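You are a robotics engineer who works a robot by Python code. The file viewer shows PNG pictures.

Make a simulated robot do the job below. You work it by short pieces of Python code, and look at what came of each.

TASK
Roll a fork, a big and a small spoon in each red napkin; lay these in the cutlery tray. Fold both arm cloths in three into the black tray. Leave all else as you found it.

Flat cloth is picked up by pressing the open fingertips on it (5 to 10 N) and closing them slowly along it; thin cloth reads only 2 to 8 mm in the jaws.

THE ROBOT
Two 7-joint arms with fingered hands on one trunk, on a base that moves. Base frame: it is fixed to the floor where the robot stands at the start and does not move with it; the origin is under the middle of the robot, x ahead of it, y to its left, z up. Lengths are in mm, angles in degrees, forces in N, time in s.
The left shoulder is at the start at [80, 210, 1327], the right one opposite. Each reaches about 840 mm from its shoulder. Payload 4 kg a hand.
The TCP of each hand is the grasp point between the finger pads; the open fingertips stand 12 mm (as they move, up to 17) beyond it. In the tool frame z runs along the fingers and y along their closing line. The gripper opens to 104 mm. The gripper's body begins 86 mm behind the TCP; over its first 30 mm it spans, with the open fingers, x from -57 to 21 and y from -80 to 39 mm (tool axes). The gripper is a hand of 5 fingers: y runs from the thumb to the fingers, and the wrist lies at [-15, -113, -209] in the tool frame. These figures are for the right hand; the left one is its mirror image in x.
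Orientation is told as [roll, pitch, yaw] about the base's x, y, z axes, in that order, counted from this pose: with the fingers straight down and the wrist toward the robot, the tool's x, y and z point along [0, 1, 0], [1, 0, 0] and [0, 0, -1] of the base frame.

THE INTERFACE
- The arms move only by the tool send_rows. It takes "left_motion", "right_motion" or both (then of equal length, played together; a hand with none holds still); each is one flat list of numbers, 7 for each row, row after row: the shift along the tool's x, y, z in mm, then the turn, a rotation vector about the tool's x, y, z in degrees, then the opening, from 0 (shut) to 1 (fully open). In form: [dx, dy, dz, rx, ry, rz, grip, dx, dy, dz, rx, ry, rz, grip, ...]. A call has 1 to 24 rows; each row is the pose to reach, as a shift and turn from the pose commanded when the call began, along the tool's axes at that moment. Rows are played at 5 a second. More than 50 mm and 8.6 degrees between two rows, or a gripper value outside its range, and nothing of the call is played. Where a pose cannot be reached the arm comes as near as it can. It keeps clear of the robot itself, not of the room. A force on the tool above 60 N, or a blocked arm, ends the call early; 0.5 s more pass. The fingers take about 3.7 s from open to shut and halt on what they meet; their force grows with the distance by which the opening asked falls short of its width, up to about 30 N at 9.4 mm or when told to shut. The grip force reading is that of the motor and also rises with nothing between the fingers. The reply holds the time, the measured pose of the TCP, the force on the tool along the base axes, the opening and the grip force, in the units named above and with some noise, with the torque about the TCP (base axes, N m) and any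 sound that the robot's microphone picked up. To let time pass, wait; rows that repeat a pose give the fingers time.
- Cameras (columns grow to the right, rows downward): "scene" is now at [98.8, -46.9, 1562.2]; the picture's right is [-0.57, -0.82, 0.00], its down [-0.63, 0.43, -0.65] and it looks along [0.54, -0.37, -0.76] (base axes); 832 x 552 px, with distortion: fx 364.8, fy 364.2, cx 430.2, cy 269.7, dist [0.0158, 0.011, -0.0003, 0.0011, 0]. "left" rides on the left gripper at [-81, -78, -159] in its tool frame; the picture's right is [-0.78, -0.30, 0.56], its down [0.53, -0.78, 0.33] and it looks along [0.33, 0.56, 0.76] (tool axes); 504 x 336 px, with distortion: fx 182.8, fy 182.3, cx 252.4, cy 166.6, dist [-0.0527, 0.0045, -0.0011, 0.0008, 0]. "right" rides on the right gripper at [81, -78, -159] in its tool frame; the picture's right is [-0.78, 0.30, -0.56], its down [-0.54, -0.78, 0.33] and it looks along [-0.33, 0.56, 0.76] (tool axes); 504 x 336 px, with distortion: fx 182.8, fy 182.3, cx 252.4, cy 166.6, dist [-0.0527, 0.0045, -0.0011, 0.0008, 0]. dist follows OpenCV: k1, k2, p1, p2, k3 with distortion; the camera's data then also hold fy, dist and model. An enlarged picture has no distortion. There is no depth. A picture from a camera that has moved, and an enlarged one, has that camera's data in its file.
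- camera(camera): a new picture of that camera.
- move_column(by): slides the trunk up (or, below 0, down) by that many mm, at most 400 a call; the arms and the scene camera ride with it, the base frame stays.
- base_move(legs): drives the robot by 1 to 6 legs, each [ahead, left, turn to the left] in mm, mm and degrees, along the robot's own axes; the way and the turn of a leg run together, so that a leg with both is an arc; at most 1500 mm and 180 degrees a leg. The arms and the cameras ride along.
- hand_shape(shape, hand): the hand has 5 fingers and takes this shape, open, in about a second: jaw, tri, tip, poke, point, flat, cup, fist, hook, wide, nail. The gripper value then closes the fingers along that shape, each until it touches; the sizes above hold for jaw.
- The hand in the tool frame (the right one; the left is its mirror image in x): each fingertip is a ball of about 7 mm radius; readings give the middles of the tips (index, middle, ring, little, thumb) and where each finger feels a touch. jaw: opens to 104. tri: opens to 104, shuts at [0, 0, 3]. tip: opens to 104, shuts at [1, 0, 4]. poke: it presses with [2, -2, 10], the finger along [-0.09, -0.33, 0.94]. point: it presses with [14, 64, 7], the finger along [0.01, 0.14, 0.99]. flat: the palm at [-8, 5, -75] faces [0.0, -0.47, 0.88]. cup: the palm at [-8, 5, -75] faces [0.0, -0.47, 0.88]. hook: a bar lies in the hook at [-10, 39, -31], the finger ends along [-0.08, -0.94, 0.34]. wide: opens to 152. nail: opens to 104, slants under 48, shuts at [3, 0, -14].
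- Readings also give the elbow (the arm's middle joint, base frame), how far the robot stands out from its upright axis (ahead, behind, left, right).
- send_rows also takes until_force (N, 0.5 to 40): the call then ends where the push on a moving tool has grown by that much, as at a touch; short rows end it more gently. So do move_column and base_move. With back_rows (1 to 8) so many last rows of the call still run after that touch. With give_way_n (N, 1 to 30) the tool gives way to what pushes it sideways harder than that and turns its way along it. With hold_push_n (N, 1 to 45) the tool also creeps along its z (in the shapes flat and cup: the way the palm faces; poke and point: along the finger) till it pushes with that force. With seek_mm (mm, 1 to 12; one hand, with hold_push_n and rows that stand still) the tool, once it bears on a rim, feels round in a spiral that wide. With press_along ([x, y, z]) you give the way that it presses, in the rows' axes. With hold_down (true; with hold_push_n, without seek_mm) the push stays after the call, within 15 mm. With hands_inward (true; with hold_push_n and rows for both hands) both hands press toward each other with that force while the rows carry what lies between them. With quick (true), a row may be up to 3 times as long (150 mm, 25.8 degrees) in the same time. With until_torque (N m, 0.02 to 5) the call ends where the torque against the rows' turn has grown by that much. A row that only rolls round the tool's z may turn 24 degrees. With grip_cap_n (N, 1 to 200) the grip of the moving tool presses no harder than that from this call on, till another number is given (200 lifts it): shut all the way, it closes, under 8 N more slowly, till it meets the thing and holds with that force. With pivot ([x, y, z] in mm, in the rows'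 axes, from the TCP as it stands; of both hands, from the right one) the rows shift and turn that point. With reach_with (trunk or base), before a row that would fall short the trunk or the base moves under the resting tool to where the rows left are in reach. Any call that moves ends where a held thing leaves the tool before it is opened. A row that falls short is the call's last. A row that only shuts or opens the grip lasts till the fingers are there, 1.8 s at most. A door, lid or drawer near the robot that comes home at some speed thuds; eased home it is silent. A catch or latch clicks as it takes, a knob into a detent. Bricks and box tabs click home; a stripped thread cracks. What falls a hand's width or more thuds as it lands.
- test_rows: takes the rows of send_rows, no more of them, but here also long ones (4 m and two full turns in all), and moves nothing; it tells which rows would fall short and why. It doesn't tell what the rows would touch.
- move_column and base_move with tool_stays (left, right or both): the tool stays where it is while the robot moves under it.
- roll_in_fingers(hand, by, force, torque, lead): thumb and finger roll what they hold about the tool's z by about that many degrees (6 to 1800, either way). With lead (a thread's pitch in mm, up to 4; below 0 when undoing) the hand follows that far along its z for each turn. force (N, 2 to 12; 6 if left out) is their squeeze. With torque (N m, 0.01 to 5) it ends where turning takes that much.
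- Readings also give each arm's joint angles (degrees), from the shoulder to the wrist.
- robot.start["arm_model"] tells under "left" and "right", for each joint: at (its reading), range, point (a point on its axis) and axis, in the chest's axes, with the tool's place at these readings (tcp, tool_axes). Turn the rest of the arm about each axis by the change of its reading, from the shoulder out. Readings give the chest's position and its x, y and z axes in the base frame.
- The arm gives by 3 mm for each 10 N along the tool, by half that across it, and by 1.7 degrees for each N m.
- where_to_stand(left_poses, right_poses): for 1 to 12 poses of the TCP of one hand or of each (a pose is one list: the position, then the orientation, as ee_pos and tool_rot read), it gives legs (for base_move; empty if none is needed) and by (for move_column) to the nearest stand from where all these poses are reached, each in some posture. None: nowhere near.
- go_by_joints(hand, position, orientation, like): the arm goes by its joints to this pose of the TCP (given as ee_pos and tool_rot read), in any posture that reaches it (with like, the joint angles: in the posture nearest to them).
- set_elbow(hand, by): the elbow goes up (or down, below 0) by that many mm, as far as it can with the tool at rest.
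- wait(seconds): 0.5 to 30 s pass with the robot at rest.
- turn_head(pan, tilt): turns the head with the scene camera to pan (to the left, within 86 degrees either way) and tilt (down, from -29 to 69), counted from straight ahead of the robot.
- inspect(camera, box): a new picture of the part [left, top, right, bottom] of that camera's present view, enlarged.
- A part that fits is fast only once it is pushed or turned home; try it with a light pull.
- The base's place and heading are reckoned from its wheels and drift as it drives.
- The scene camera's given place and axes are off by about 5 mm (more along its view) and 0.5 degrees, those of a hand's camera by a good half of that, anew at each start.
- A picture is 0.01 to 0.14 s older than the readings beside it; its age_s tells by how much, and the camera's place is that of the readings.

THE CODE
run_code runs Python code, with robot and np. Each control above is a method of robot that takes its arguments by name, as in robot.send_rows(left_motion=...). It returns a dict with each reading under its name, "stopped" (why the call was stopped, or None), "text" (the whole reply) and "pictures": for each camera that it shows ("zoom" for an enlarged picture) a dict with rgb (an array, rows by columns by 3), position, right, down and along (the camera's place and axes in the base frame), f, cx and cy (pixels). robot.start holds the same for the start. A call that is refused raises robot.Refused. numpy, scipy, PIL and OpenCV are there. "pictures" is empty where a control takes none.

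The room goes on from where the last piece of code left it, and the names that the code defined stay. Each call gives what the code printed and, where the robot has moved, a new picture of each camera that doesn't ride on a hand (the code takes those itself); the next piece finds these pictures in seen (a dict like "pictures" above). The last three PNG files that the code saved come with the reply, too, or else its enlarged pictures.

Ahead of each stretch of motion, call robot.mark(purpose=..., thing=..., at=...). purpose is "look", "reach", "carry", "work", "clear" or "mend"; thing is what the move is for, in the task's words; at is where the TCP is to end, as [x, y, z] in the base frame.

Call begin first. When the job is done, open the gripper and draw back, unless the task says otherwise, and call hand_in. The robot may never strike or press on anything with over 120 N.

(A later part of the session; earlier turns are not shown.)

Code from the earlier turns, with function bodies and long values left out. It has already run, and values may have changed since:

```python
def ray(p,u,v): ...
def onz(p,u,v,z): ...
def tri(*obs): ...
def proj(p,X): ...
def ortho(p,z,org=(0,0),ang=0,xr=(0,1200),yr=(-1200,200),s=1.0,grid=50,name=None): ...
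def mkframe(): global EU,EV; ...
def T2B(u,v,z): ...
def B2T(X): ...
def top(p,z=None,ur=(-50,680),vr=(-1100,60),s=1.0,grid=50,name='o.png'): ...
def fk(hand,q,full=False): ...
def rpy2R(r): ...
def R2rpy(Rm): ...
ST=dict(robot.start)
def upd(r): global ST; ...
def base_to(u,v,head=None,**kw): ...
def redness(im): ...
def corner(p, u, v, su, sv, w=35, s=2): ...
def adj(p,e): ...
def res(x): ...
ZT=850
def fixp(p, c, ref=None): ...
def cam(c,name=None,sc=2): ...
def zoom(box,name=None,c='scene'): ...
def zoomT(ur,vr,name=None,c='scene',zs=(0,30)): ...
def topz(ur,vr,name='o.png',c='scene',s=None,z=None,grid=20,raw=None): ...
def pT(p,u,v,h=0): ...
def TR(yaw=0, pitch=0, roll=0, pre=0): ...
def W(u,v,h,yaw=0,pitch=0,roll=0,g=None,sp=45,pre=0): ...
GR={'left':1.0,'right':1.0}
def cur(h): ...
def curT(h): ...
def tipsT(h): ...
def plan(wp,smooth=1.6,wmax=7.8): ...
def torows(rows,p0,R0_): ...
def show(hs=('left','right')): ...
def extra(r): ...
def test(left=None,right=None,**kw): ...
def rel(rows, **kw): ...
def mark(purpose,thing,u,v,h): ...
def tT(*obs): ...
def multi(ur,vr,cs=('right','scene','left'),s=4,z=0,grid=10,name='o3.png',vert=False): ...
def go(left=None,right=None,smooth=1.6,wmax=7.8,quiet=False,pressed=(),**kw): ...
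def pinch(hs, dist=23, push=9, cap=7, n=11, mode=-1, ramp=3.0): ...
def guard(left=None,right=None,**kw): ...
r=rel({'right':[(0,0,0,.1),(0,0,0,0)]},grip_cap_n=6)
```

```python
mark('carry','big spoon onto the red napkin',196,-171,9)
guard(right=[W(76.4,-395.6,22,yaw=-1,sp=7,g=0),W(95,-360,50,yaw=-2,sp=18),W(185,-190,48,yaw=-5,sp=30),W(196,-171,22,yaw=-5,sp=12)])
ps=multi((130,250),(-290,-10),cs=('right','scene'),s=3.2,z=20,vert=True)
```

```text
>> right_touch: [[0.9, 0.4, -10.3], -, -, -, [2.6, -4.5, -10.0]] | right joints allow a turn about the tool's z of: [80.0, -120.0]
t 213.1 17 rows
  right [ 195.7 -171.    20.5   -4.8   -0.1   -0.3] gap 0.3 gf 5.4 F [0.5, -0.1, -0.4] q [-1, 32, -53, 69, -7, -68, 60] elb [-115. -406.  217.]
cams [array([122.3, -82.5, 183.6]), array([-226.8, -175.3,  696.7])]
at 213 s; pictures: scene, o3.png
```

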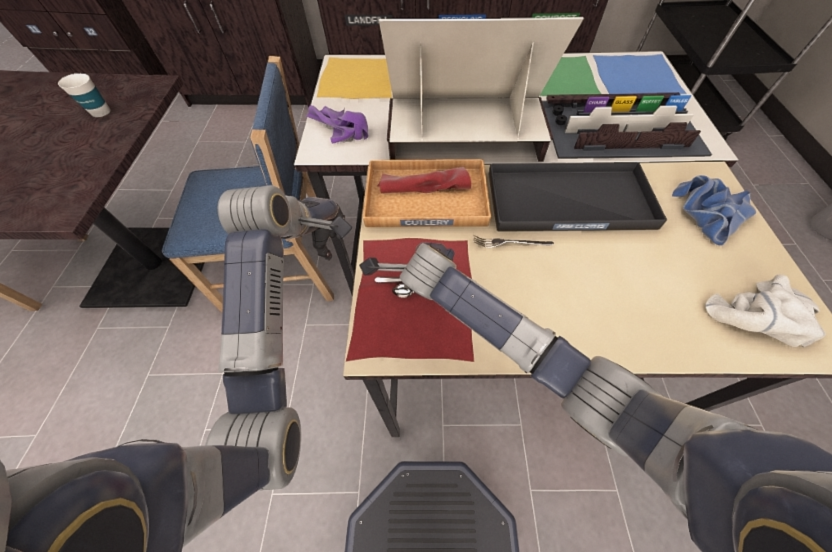

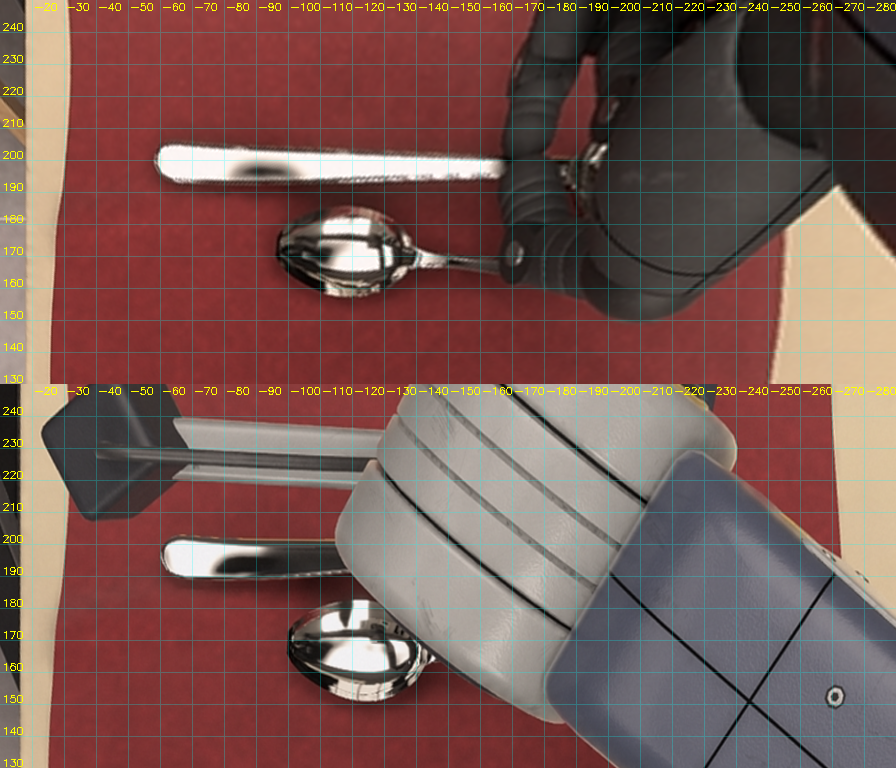

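```python
go(right=[W(194,-171,9.5,yaw=-4.5,sp=6)],smooth=1)
mark('clear','big spoon',194,-171,40)
rel({'right':[(0,0,0,.2)]})
mark('reach','fork',291,-384,30)
guard(right=[W(194,-171,42,yaw=-4,sp=12),W(250,-290,62,yaw=-1,sp=35),W(290,-380,48,yaw=0,sp=30,g=.17),W(291,-384,30,yaw=0,sp=10)])
ps=multi((270,370),(-500,-260),cs=('right','scene'),s=4,z=0,vert=True)
pt=topz((100,260),(-290,0),'o1.png')
print(tipsT('right'))
```

```text
>> right_touch: [[2.6, 0.4, -10.2], -, -, -, [3.0, -4.4, -10.2]] | right joints allow a turn about the tool's z of: [80.0, -120.0]
t 214.0 3 rows
  right [ 194.1 -170.4    9.3   -4.8    0.     0.2] gap 0.0 gf 4.4 F [0.2, -0.2, 0.5] q [-1, 31, -53, 67, -7, -66, 60] elb [-119. -406.  215.]
  >> left_mean force: [-1.1, -0.55, -1.03] | right_mean force: [0.15, -0.24, 0.75] | right joints allow a turn about the tool's z of: [80.0, -120.0]
t 215.5
  right [ 194.1 -170.7    9.6   -4.8    0.     0.2] gap 20.8 gf 0.1 F [0.2, -0.2, 0.9] q [-1, 31, -53, 67, -7, -66, 60] elb [-118. -405.  215.]
  >> right joints allow a turn about the tool's z of: [90.0, -70.0]
t 218.7 14 rows
  right [ 292.3 -384.7   30.4    0.1   -0.1    0. ] gap 17.1 gf 0.1 F [0.1, 0.3, 0.9] q [26, 38, -48, 60, 17, -52, 18] elb [-113. -481.  233.]
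cams [array([ 211.5, -303.8,  193.8]), array([-226.5, -176.1,  696.8])]
[[ 308.3 -381.8   42.8]
 [ 288.4 -393.6   77.6]
 [ 285.  -409.8   86.3]
 [ 284.8 -421.    92.3]
 [ 276.2 -382.8   45.4]]
at 219 s; pictures: scene, o3.png, o1.png
```

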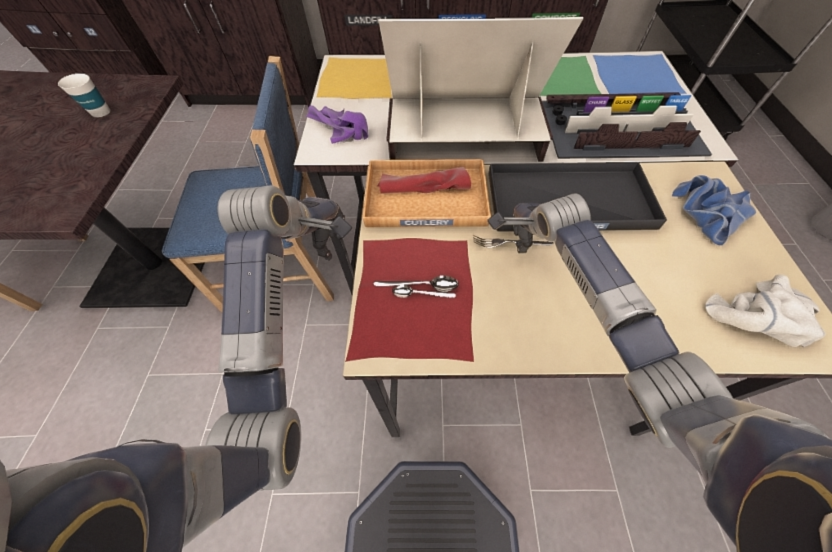

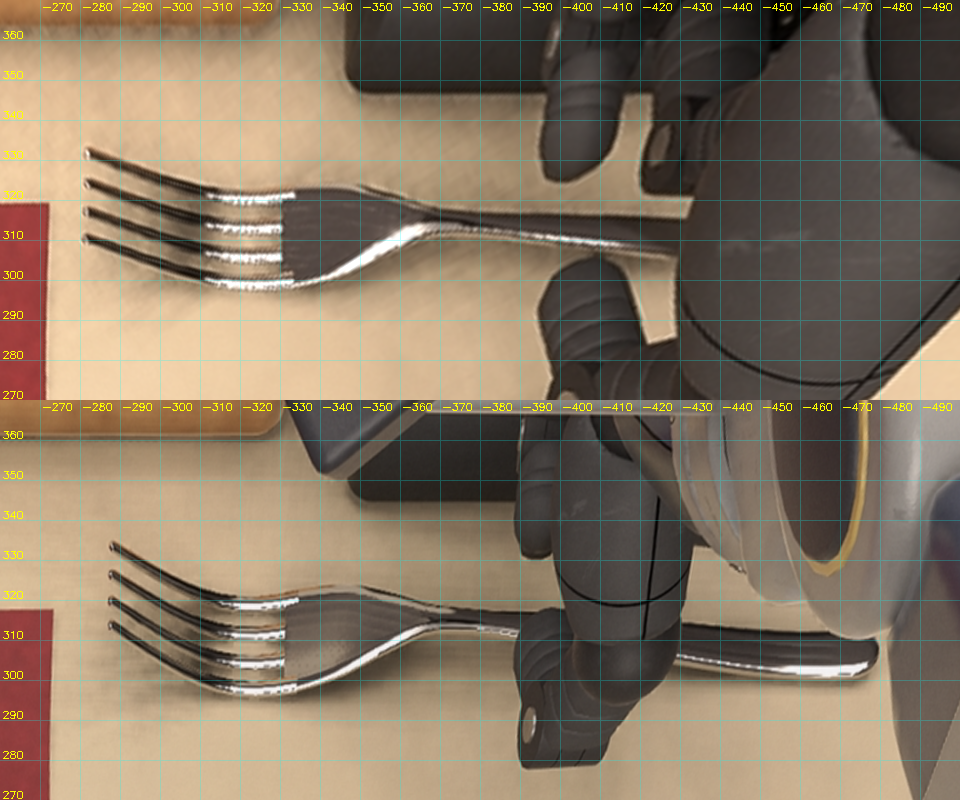

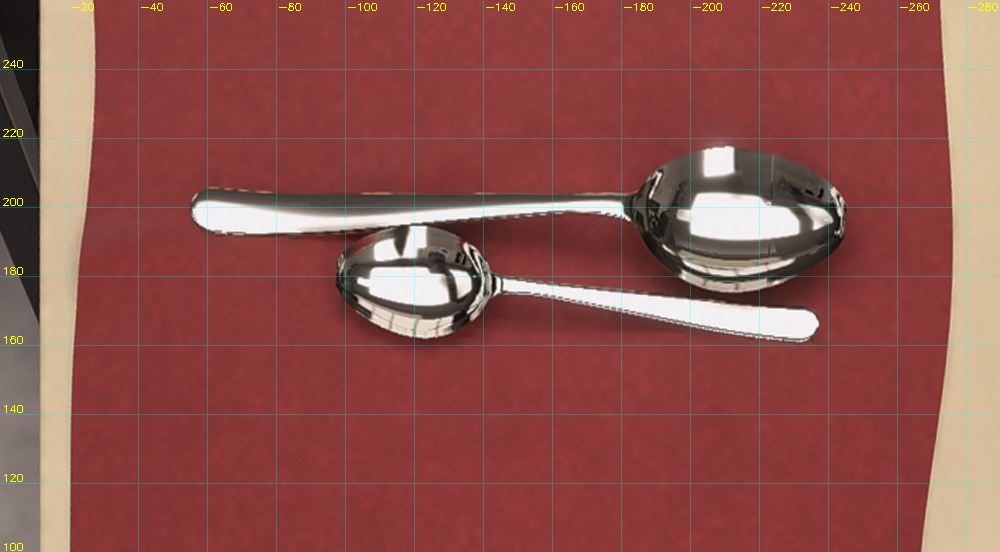

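```python
mark('work','fork, draw it clear of the tray',272,-384,3)
r=rel({'right':[(0,0,-d,.17) for d in (6,12,17,21,24,26,27.5,28.5)]},until_force=5)
r=rel({'right':[(-d,0,-0.5,.17) for d in (2,6,11,16,20,21)]})
print(tipsT('right'))
ps=multi((250,350),(-500,-260),cs=('right','scene'),s=4,z=0,vert=True)
```

```text
>> right_touch: [[6.3, 17.2, -7.1], -, -, -, -] | right joints allow a turn about the tool's z of: [80.0, -60.0]
t 220.9
  right [ 292.5 -384.2    3.9    0.1   -0.3    0. ] gap 17.4 gf 0.0 F [0.9, -0.3, 4.2] q [24, 37, -48, 56, 16, -47, 18] elb [-115. -476.  231.]
  >> right joints allow a turn about the tool's z of: [90.0, -80.0]
t 222.5
  right [ 270.6 -384.5    1.1    0.1    0.     0. ] gap 18.3 gf 0.0 F [0.4, 0.3, 1.0] q [28, 33, -48, 62, 14, -49, 17] elb [-137. -476.  219.]
[[ 287.1 -381.6   13.8]
 [ 266.8 -393.4   48.3]
 [ 263.3 -409.6   57. ]
 [ 263.1 -420.8   63. ]
 [ 253.3 -383.1   16.4]]
cams [array([ 189.8, -303.7,  164.7]), array([-226.6, -176.1,  696.7])]
at 222 s; pictures: scene, o3.png
```

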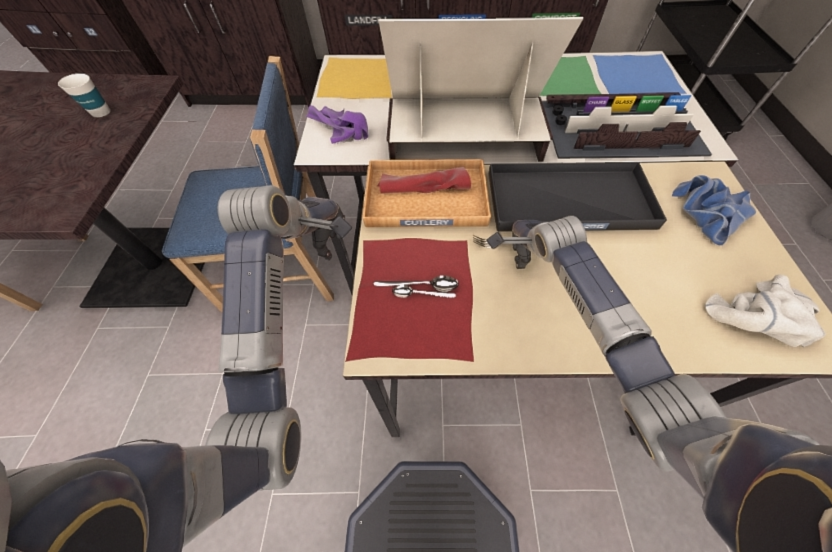

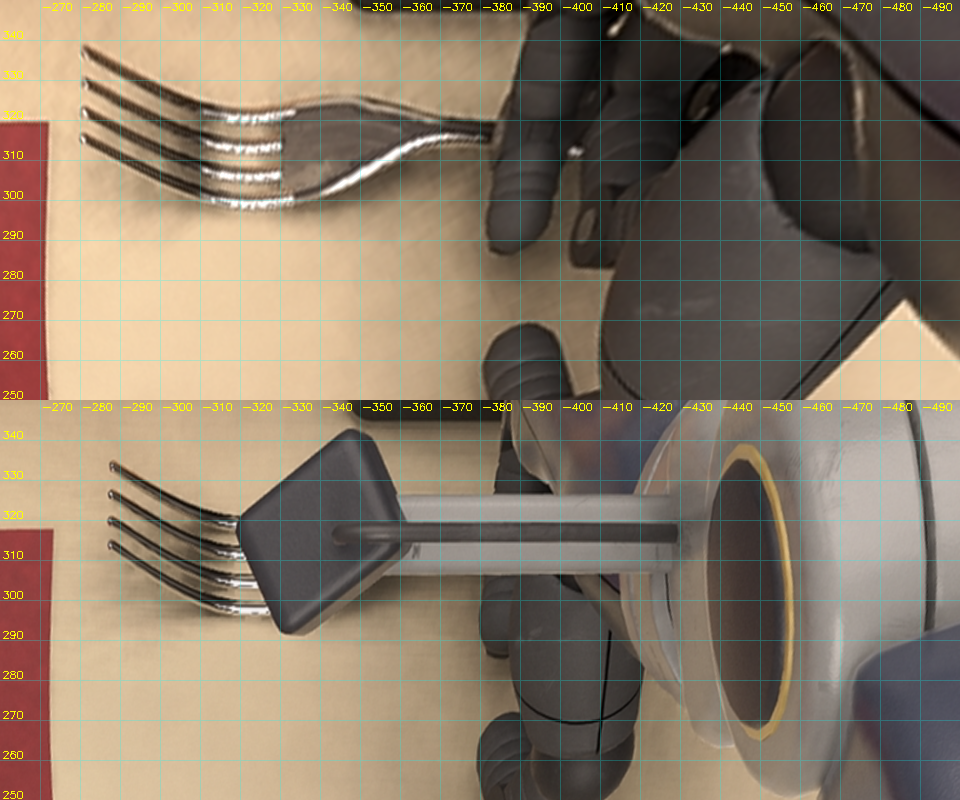

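```python
def WI(iu,iv,h,yaw,g,sp=10):
    y=g*104/2+7.3;a=np.radians(yaw)
    return W(iu-y*np.cos(a)+3.3*np.sin(a),iv-y*np.sin(a)-3.3*np.cos(a),h,yaw=yaw,g=g,sp=sp)
mark('mend','fork, draw it clear of the tray',289,-384,-1)
guard(right=[W(272,-384,18,yaw=5,g=.2,sp=10),WI(320.5,-369,20,50,.29,12),WI(320.5,-369,10,50,.29,6)])
r=rel({'right':[(0,0,-d,.29) for d in (3,6,9,11)]},until_force=5)
print(tipsT('right'))
if not r['stopped']:
    guard(right=[WI(313,-378,-1,46,.28,5),WI(298,-381,-1,10,.2,5),W(289.5,-384.3,-1.2,yaw=0,g=.17,sp=4)],smooth=1.2)
ps=multi((250,350),(-500,-260),cs=('right','scene'),s=4,z=0,vert=True)
```

```text
>> right_touch: [-, [-16.8, 36.8, -26.4], -, -, -] | right joints allow a turn about the tool's z of: [120.0, -10.0]
t 224.9 11 rows
  right [ 308.8 -388.4   10.7   50.1    0.2   -0.1] gap 28.5 gf 0.0 F [-0.2, 0.2, 1.8] q [20, 54, -44, 26, 72, -55, -68] elb [ -48. -485.  290.]
  >> right_touch: [-, -, [-30.1, 24.1, -26.9], -, -] | right joints allow a turn about the tool's z of: [120.0, -10.0] | stopped in row 3 (right hand): the force on the tool changed by as much as was asked; the commanded pose now lies on the row's line, as far along as the tool got
STOPPED stopped in row 3 (right hand): the force on the tool changed by as much as was asked; the commanded pose now lies on the row's line, as far along as the tool got
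t 226.0
  right [ 309.7 -388.5    8.6   50.3   -0.1   -0.3] gap 28.5 gf 0.0 F [-0.1, -0.1, 1.5] q [19, 54, -44, 25, 72, -54, -69] elb [ -48. -485.  289.]
[[ 321.4 -369.9   21.4]
 [ 314.4 -396.4   55.4]
 [ 323.9 -409.1   63.9]
 [ 332.5 -417.4   70.7]
 [ 293.8 -405.3   22.6]]
cams [array([ 195.5, -398.9,  171.7]), array([-226. , -176.1,  696.1])]
at 226 s; pictures: scene, o3.png
```

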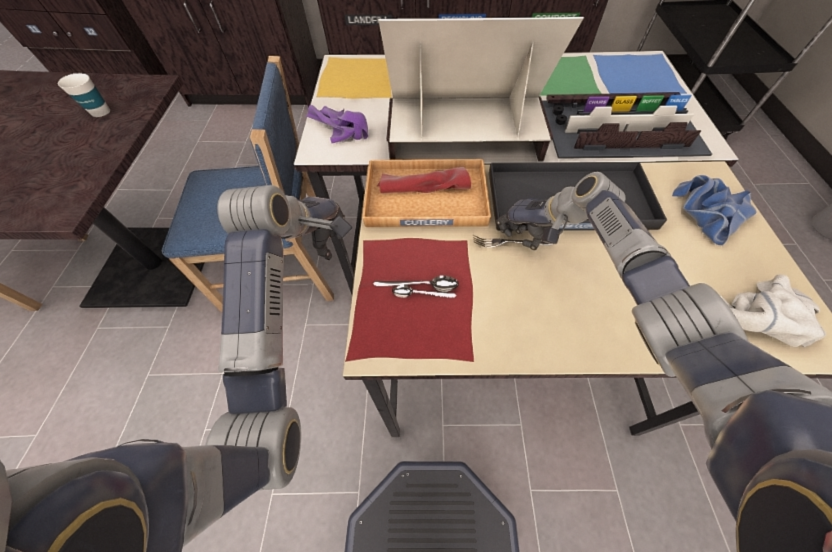

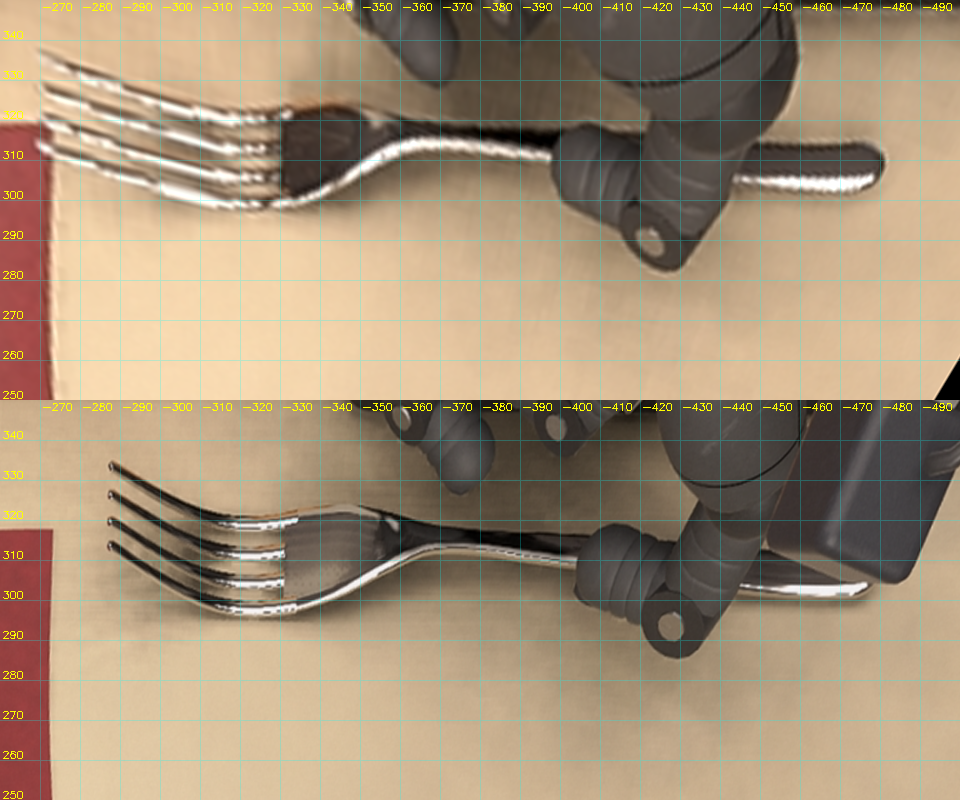

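```python
def WI(iu,iv,ih,yaw,roll,g,sp=10):
    Rm=TR(yaw,0,roll);y=g*104/2+7.0
    return dict(p=T2B(iu,iv,ZT+ih)-Rm@np.array([3.3,y,-13.0]),R=Rm,g=g,sp=sp)
guard(right=[WI(319.5,-370,22,50,-22,.29,5)],smooth=1)
r=guard(right=[WI(319.5,-370,13.5,50,-22,.29,3)],smooth=1,until_force=5)
print(tipsT('right'))
if not r['stopped']:
    guard(right=[WI(308,-377,13,44,-18,.27,4),WI(298,-381,12.5,10,-3,.2,5),W(289.5,-384.3,-1.2,yaw=0,g=.17,sp=4)],smooth=1.2)
ps=multi((250,350),(-500,-260),cs=('right','scene'),s=4,z=0,vert=True)
```

```text
>> right joints allow a turn about the tool's z of: [130.0, -50.0]
t 227.1 4 rows
  right [ 311.1 -391.9   11.1   49.8    0.1  -21.6] gap 28.5 gf 0.0 F [0.0, -0.5, 0.4] q [29, 42, -54, 51, 47, -40, -55] elb [-106. -499.  245.]
  >> right joints allow a turn about the tool's z of: [130.0, -50.0]
t 228.3 4 rows
  right [ 310.7 -391.9    2.3   49.8    0.2  -22.2] gap 28.5 gf 0.0 F [0.2, -0.1, 1.3] q [28, 41, -54, 50, 47, -38, -56] elb [-106. -497.  244.]
[[ 319.1 -370.5   13. ]
 [ 301.4 -388.4   47.5]
 [ 307.7 -398.7   64.1]
 [ 313.8 -404.1   73.4]
 [ 290.7 -405.3   14.8]]
  >> right joints allow a turn about the tool's z of: [80.0, -70.0]
t 231.1 12 rows
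  right [ 290.1 -384.    -0.5    0.2    0.1    0.2] gap 18.6 gf 0.0 F [-0.5, 0.4, -0.9] q [22, 35, -42, 55, 14, -47, 15] elb [-118. -466.  225.]
cams [array([ 209.7, -303.8,  163.6]), array([-226.5, -176. ,  696.9])]
at 231 s; pictures: scene, o3.png
```

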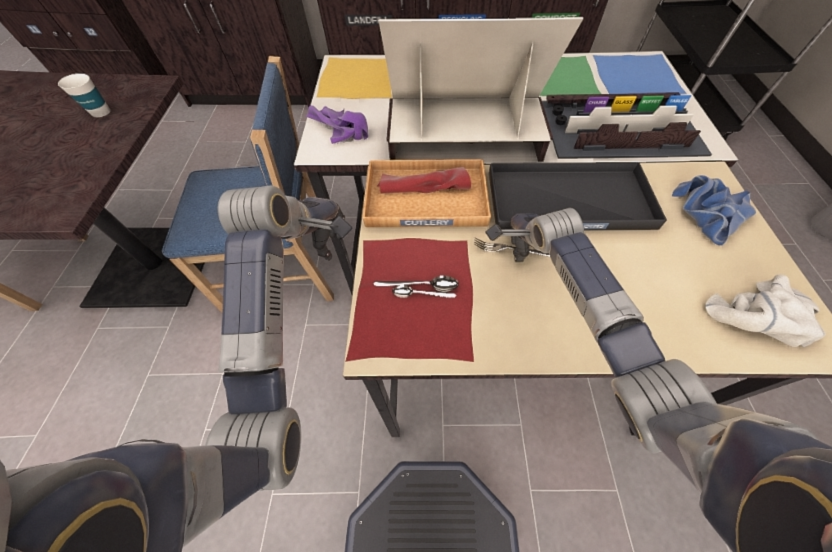

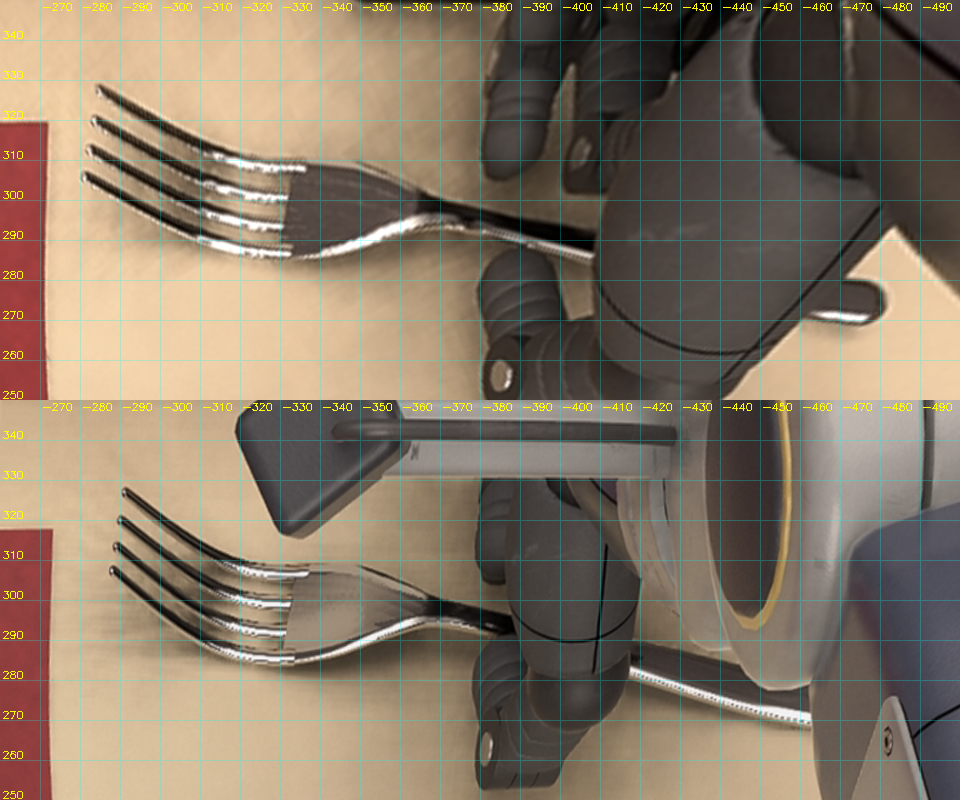

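```python
mark('reach','fork',289,-384.5,-1.5)
go(right=[W(289,-384.5,-1.6,yaw=-6,g=.12,sp=4)],smooth=1)
r=rel({'right':[(0,0,0,0)]},grip_cap_n=6)
print(ST['right_fingertips'])
ps=multi((250,350),(-500,-260),cs=('right','scene'),s=4,z=0,vert=True)
```

```text
>> right joints allow a turn about the tool's z of: [70.0, -70.0]
t 232.0 2 rows
  right [ 289.  -384.3   -1.5   -5.9   -0.1    0. ] gap 14.6 gf 4.3 F [-0.2, 0.5, 0.4] q [20, 34, -41, 56, 8, -49, 24] elb [-120. -459.  223.]
  >> left_mean force: [-1.16, -0.64, -0.54] | right_mean force: [-0.12, 0.31, 0.89] | right_touch: [[3.3, 2.5, -11.1], -, -, -, [2.4, -4.9, -10.7]] | right joints allow a turn about the tool's z of: [70.0, -70.0]
t 233.3
  right [ 289.1 -384.1   -1.1   -5.8   -0.2    0. ] gap 4.3 gf 5.5 F [-0.1, 0.1, 1.8] q [20, 34, -41, 56, 8, -49, 24] elb [-120. -459.  223.]
[[3.7, 7.4, -13.3], [-7.7, -4.4, -52.0], [-24.7, -7.1, -60.0], [-36.1, -8.2, -66.1], [3.1, -11.7, -16.3]]
cams [array([ 216.8, -295.2,  162.4]), array([-226.6, -175.9,  696.9])]
at 233 s; pictures: scene, o3.png
```

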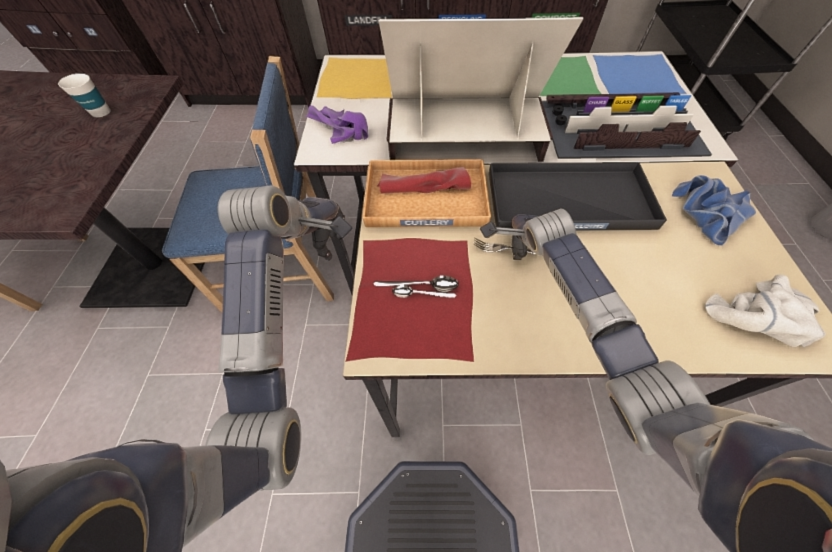

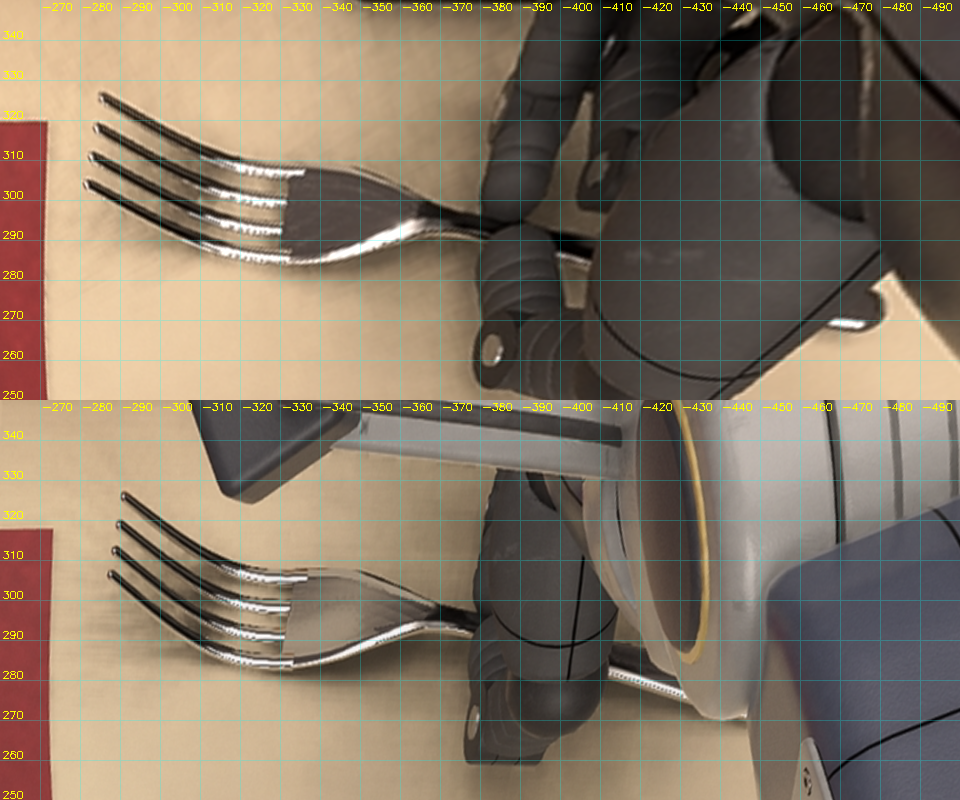

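```python
mark('carry','fork onto the red napkin',186,-151,15)
guard(right=[W(288,-384,18,yaw=-6,sp=7,g=0),W(265,-340,55,yaw=-3,sp=18),W(195,-170,52,yaw=5,sp=30),W(186,-151,26,yaw=5.5,sp=12)])
ps=multi((130,250),(-290,-10),cs=('right','scene'),s=3.2,z=22,vert=True)
```

```text
>> right_touch: [[2.0, 0.8, -9.9], -, -, -, [2.1, -5.0, -7.8]] | right joints allow a turn about the tool's z of: [90.0, -120.0]
t 237.1 17 rows
  right [ 184.9 -150.2   25.1    5.4    0.4   -0.1] gap 1.6 gf 5.6 F [-0.6, 1.0, 0.4] q [-3, 30, -48, 71, -5, -65, 47] elb [-126. -400.  210.]
cams [array([ 98.5, -76.8, 189.3]), array([-226.8, -175.1,  696.3])]
at 237 s; pictures: scene, o3.png
```

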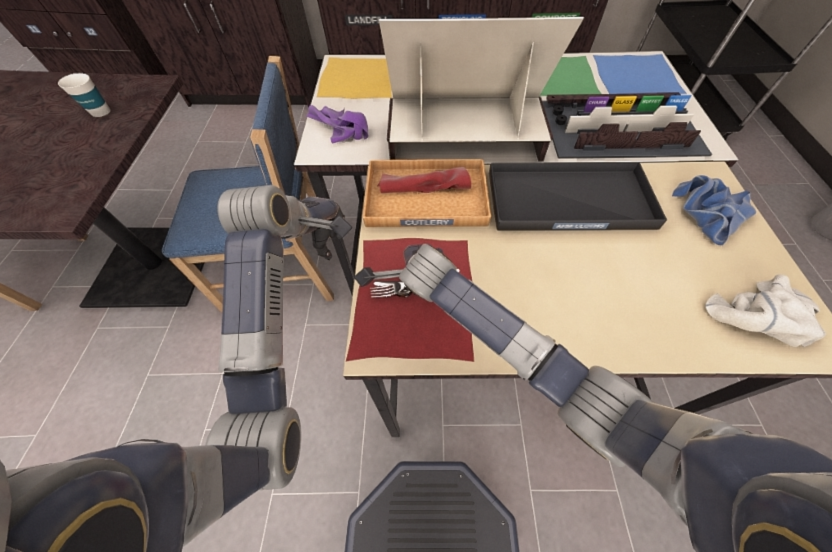

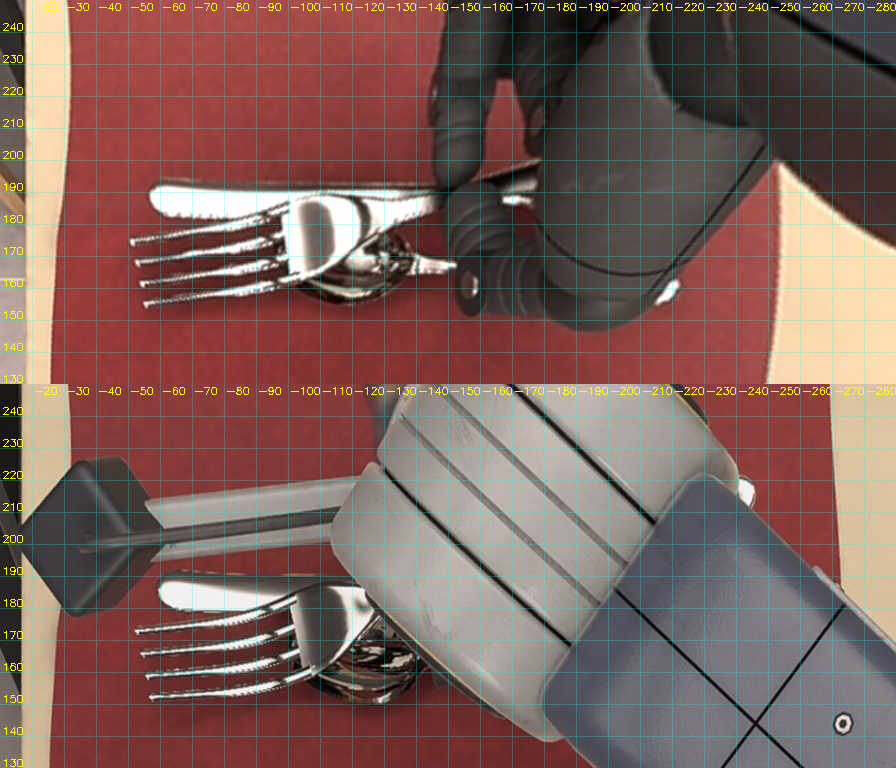

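```python
go(right=[W(185.5,-151,23,yaw=0,sp=6),W(185.5,-151,14.5,yaw=-0.5,sp=5)],smooth=1)
mark('clear','fork',250,-260,75)
rel({'right':[(0,0,0,.2)]})
guard(right=[W(186,-151,48,yaw=0,sp=12),W(245,-250,85,yaw=10,sp=30,g=.3)],left=[None,W(250,-30,105,yaw=-12,g=.36)])
r=upd(robot.hand_shape(shape='jaw',hand='right'));GR['right']=1.0
ps=multi((100,370),(-300,0),cs=('scene','right'),s=2,z=0,grid=20)
```

```text
>> right_touch: [[2.0, 1.0, -10.1], -, -, -, [1.7, -5.4, -8.3]] | right joints allow a turn about the tool's z of: [80.0, -120.0]
t 238.4 4 rows
  right [ 185.9 -151.5   14.6   -0.1   -0.4   -0.1] gap 1.6 gf 6.2 F [0.2, 1.0, 1.0] q [-6, 29, -48, 68, -9, -66, 55] elb [-127. -394.  209.]
  >> left_mean force: [-1.32, -0.62, -0.46] | right_mean force: [0.21, 1.05, 0.77] | right joints allow a turn about the tool's z of: [80.0, -120.0]
t 239.9
  right [ 185.9 -151.6   14.6   -0.1   -0.4   -0.1] gap 20.5 gf 0.0 F [0.2, 1.1, 0.7] q [-5, 29, -48, 68, -9, -66, 55] elb [-127. -394.  209.]
  >> left joints allow a turn about the tool's z of: [110.0, -130.0] | right joints allow a turn about the tool's z of: [110.0, -100.0]
t 242.3 9 rows
  left [250.  -30.4 105.  -12.3   0.1  -0.2] gap 36.6 gf 0.1 F [-1.3, 0.9, -1.5] q [1, 27, -5, 81, 7, -72, -8] elb [-137.   33.  202.]
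  right [ 245.  -251.1   84.9   10.     0.     0.3] gap 30.4 gf 0.1 F [0.7, 0.9, 0.7] q [13, 34, -46, 76, 11, -66, 23] elb [-114. -443.  222.]
cams [array([-226.4, -175.8,  696.7]), array([ 152.1, -185.8,  248.7])]
at 244 s; pictures: scene, o3.png
```

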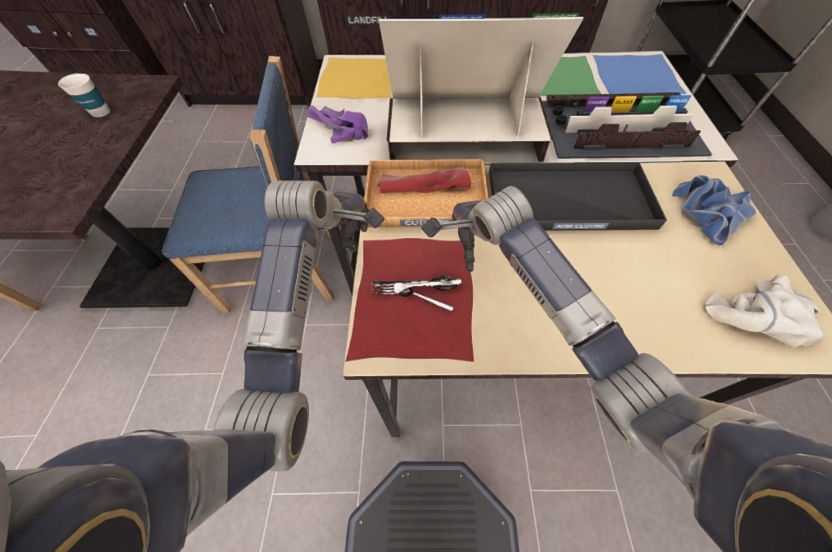

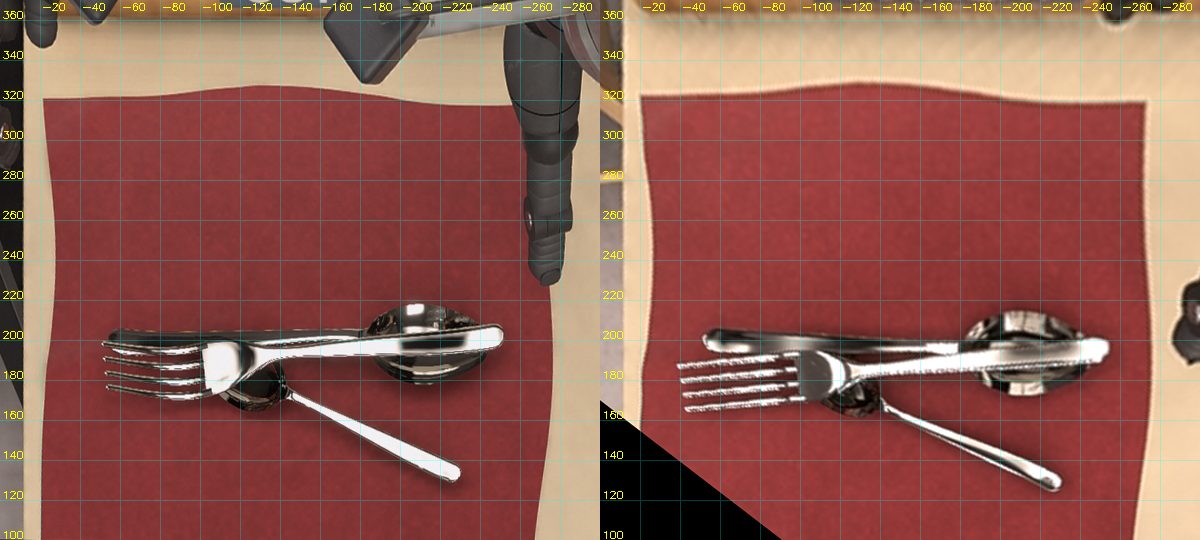

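```python
mark('work','small spoon, into line with the others',208,-197,14)
guard(right=[W(182,-200,50,yaw=2,g=.9,sp=22),W(179,-197,14.5,yaw=0,sp=10),W(208,-197,14.5,yaw=0,sp=8)])
print(tipsT('right'))
mark('reach','red napkin, far edge',286,-245,13)
lw=[W(255,-32,98,yaw=-12),W(270,-40,70,yaw=-12,g=.38),W(288,-52,35,yaw=-12,pitch=.8),W(288,-52,13,yaw=-12,pitch=.8,sp=8)]
rw=[W(204,-200,40,yaw=2,sp=10,g=.8),dict(W(255,-232,62,yaw=10,g=.55),rows=4),dict(W(286,-245,35,yaw=12,pitch=.8,g=.38),rows=4),W(286,-245,13,yaw=12,pitch=.8,sp=8)]
guard(left=lw,right=rw)
print(tipsT('left'),tipsT('right'))
z=zoomT((100,340),(-300,0),'z.png')
```

```text
>> right joints allow a turn about the tool's z of: [80.0, -110.0]
t 246.7 13 rows
  right [ 208.3 -196.    14.4   -0.1   -0.1   -0.1] gap 93.9 gf 0.0 F [-1.3, 1.6, 1.6] q [2, 29, -47, 69, -6, -62, 47] elb [-132. -411.  208.]
[[ 262.7 -190.5   10.6]
 [ 261.8 -207.2   10.5]
 [ 263.  -222.7   14.7]
 [ 261.3 -238.6   31. ]
 [ 154.3 -196.    11.3]]
  >> left joints allow a turn about the tool's z of: [60.0, -90.0] | right joints allow a turn about the tool's z of: [70.0, -60.0]
t 250.4 15 rows
  left [288.6 -51.9  13.5 -11.9   0.6   0.2] gap 38.1 gf 0.1 F [-0.6, -0.4, 0.1] q [-2, 31, -6, 58, 6, -53, -6] elb [-118.   25.  210.]
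  right [ 286.5 -245.    13.    12.2    0.7    0.1] gap 40.3 gf 0.0 F [0.9, 0.7, 1.2] q [7, 40, -45, 53, 15, -49, 20] elb [ -85. -428.  237.]
[[313.  -63.    9.1]
 [317.7 -46.9   9.1]
 [321.3 -30.2  12.9]
 [325.9 -17.5  25.9]
 [262.7 -46.4  10.3]] [[ 312.6 -234.     8.3]
 [ 314.7 -250.2    9.4]
 [ 319.1 -265.6   12.2]
 [ 324.2 -280.    24.8]
 [ 259.5 -250.8   10.1]]
at 250 s; pictures: scene, z.png
```

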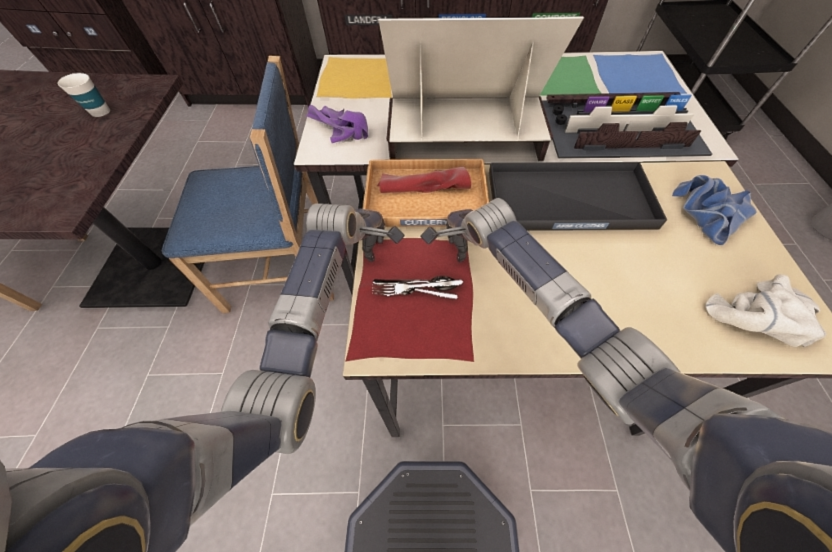

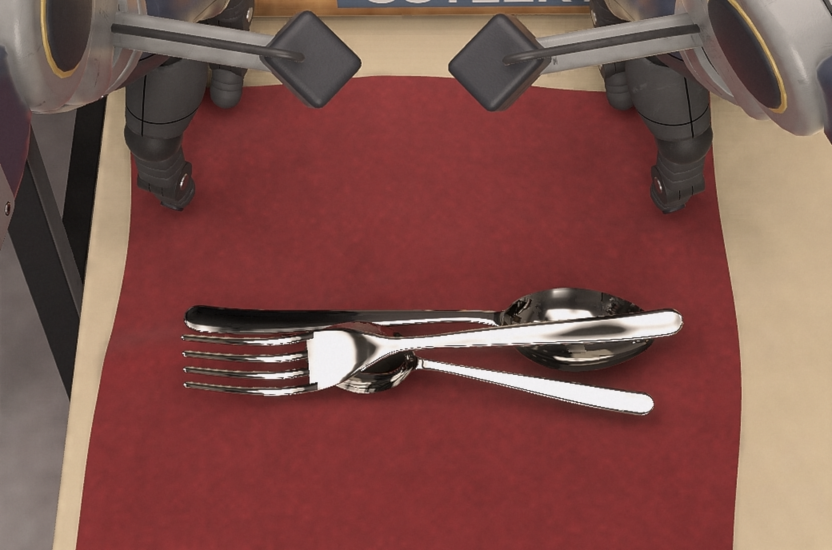

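```python
mark('work','red napkin, pinch the far edge',264,-250,12)
pinch(['left','right'],mode=-1,dist=22,n=12,ramp=1.0)
zoom([294,0,504,140],'l.png',c='left');zoom([0,0,270,180],'r.png',c='right')
z=zoomT((100,340),(-300,0),'z.png')
```

```text
>> left_mean force: [-0.89, 0.45, 5.7] | left_touch: [-, -, -, -, [-2.9, -30.4, 12.5]] | right_mean force: [0.9, 0.1, 6.47] | left joints allow a turn about the tool's z of: [60.0, -80.0] | right joints allow a turn about the tool's z of: [70.0, -60.0]
t 251.5
  left [289.3 -53.   11.8 -11.9   0.1   0.2] gap 39.1 gf 0.1 F [-1.3, 1.0, 9.6] q [-2, 32, -6, 57, 6, -51, -5] elb [-117.   25.  211.]
  right [ 287.2 -245.1   12.2   12.1    0.2    0.1] gap 40.3 gf 0.2 F [0.4, -0.4, 8.6] q [6, 40, -45, 52, 15, -48, 20] elb [ -85. -427.  238.]
  >> left_touch: [-, [8.2, 0.2, 13.4], -, -, -] | left joints allow a turn about the tool's z of: [70.0, -90.0] | right joints allow a turn about the tool's z of: [80.0, -70.0]
  left [269.7 -51.4  12.8 -11.7   0.7   0.2] gap 0.0 gf 6.8 F [-1.1, -7.2, 8.3] q [-2, 28, -6, 63, 6, -54, -5] elb [-134.   27.  202.]
  right [ 265.9 -246.7   13.6   12.2    1.1    0.2] gap 0.0 gf 6.9 F [3.4, 3.3, 7.7] q [9, 36, -45, 59, 14, -52, 20] elb [-101. -432.  227.]
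left [[-5.6, 9.5, 4.2], [11.7, 2.0, 5.6], [28.3, -0.7, 0.5], [41.8, 2.4, -12.3], [-1.5, -3.5, 4.5]]
right [[8.1, 3.9, 5.4], [-10.1, 3.2, 4.9], [-27.1, -0.2, -0.5], [-43.6, 1.7, -12.2], [-0.3, -8.2, 5.0]]
at 254 s; pictures: scene, l.png, r.png, z.png
```

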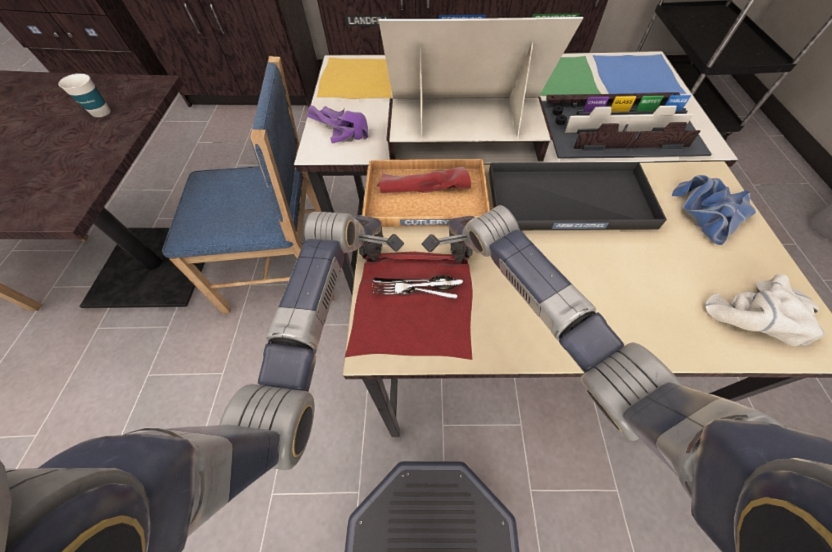

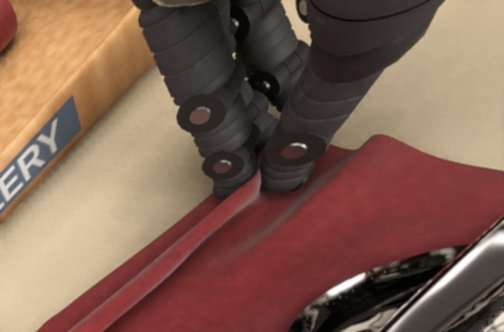

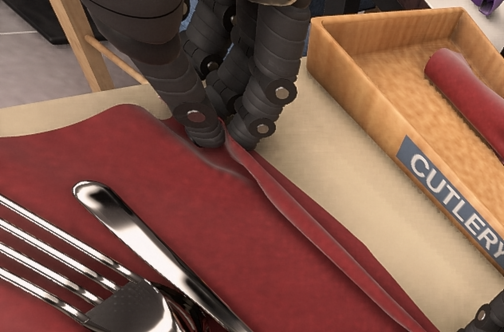

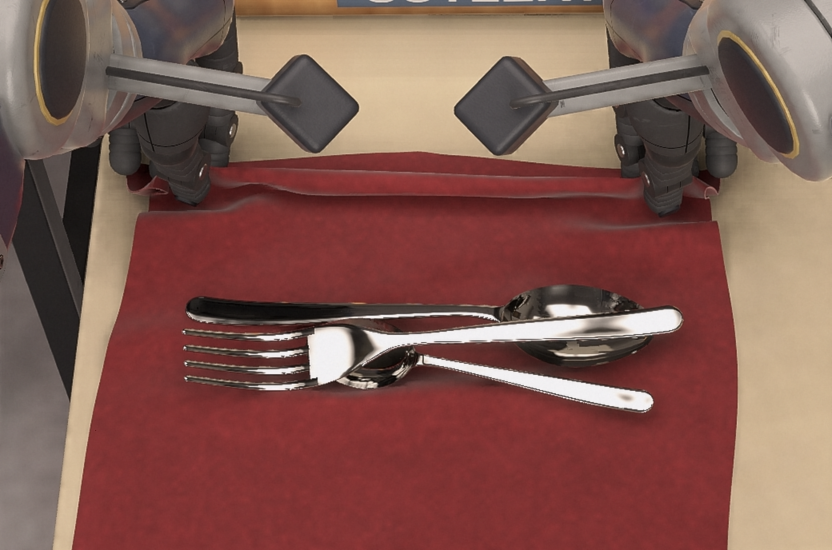

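```python
mark('work','red napkin, fold the far edge over the cutlery',150,-248,30)
def both(pts,vl,vr,yaw=12):
    L_=[];R_=[]
    for q in pts:
        ul,hl,ur,hr,pitch,sp=q
        L_.append(W(ul,vl,hl,yaw=-yaw,pitch=pitch,sp=sp));R_.append(W(ur,vr,hr,yaw=yaw,pitch=pitch,sp=sp))
    return dict(left=L_,right=R_)
guard(**both([(262,36,260,36,0,9),(238,62,238,62,-2,10),(198,68,198,66,-6,10),(165,52,165,50,-10,9)],-50,-248),pressed=('left','right'),grip_cap_n=10)
print(ST['left_fingertips'],ST['right_fingertips'])
cam('left','l.png');cam('right','r.png');
z=zoomT((60,280),(-300,0),'z.png')
```

```text
>> left joints allow a turn about the tool's z of: [190.0, -190.0] | right joints allow a turn about the tool's z of: [160.0, -200.0]
t 258.0 16 rows
  left [162.4 -49.5  49.5 -12.3  -9.7  -0.2] gap 0.0 gf 10.4 F [-2.7, -5.8, -0.9] q [0, 1, -6, 97, 6, -51, -7] elb [-273.   32.  177.]
  right [ 163.6 -248.9   50.2   12.2   -9.8    0.2] gap 0.0 gf 10.6 F [2.8, 4.1, -0.6] q [24, 7, -47, 93, -5, -52, 14] elb [-249. -413.  178.]
[[-7.2, 9.4, 4.7], [10.9, 1.0, 5.6], [28.3, -0.7, 0.5], [41.8, 2.4, -12.3], [-1.8, -3.1, 3.7]] [[5.2, 3.7, 3.4], [-10.1, 3.2, 4.9], [-27.1, -0.2, -0.5], [-43.6, 1.7, -12.2], [-1.0, -8.6, 4.9]]
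at 258 s; pictures: scene, l.png, r.png, z.png
```

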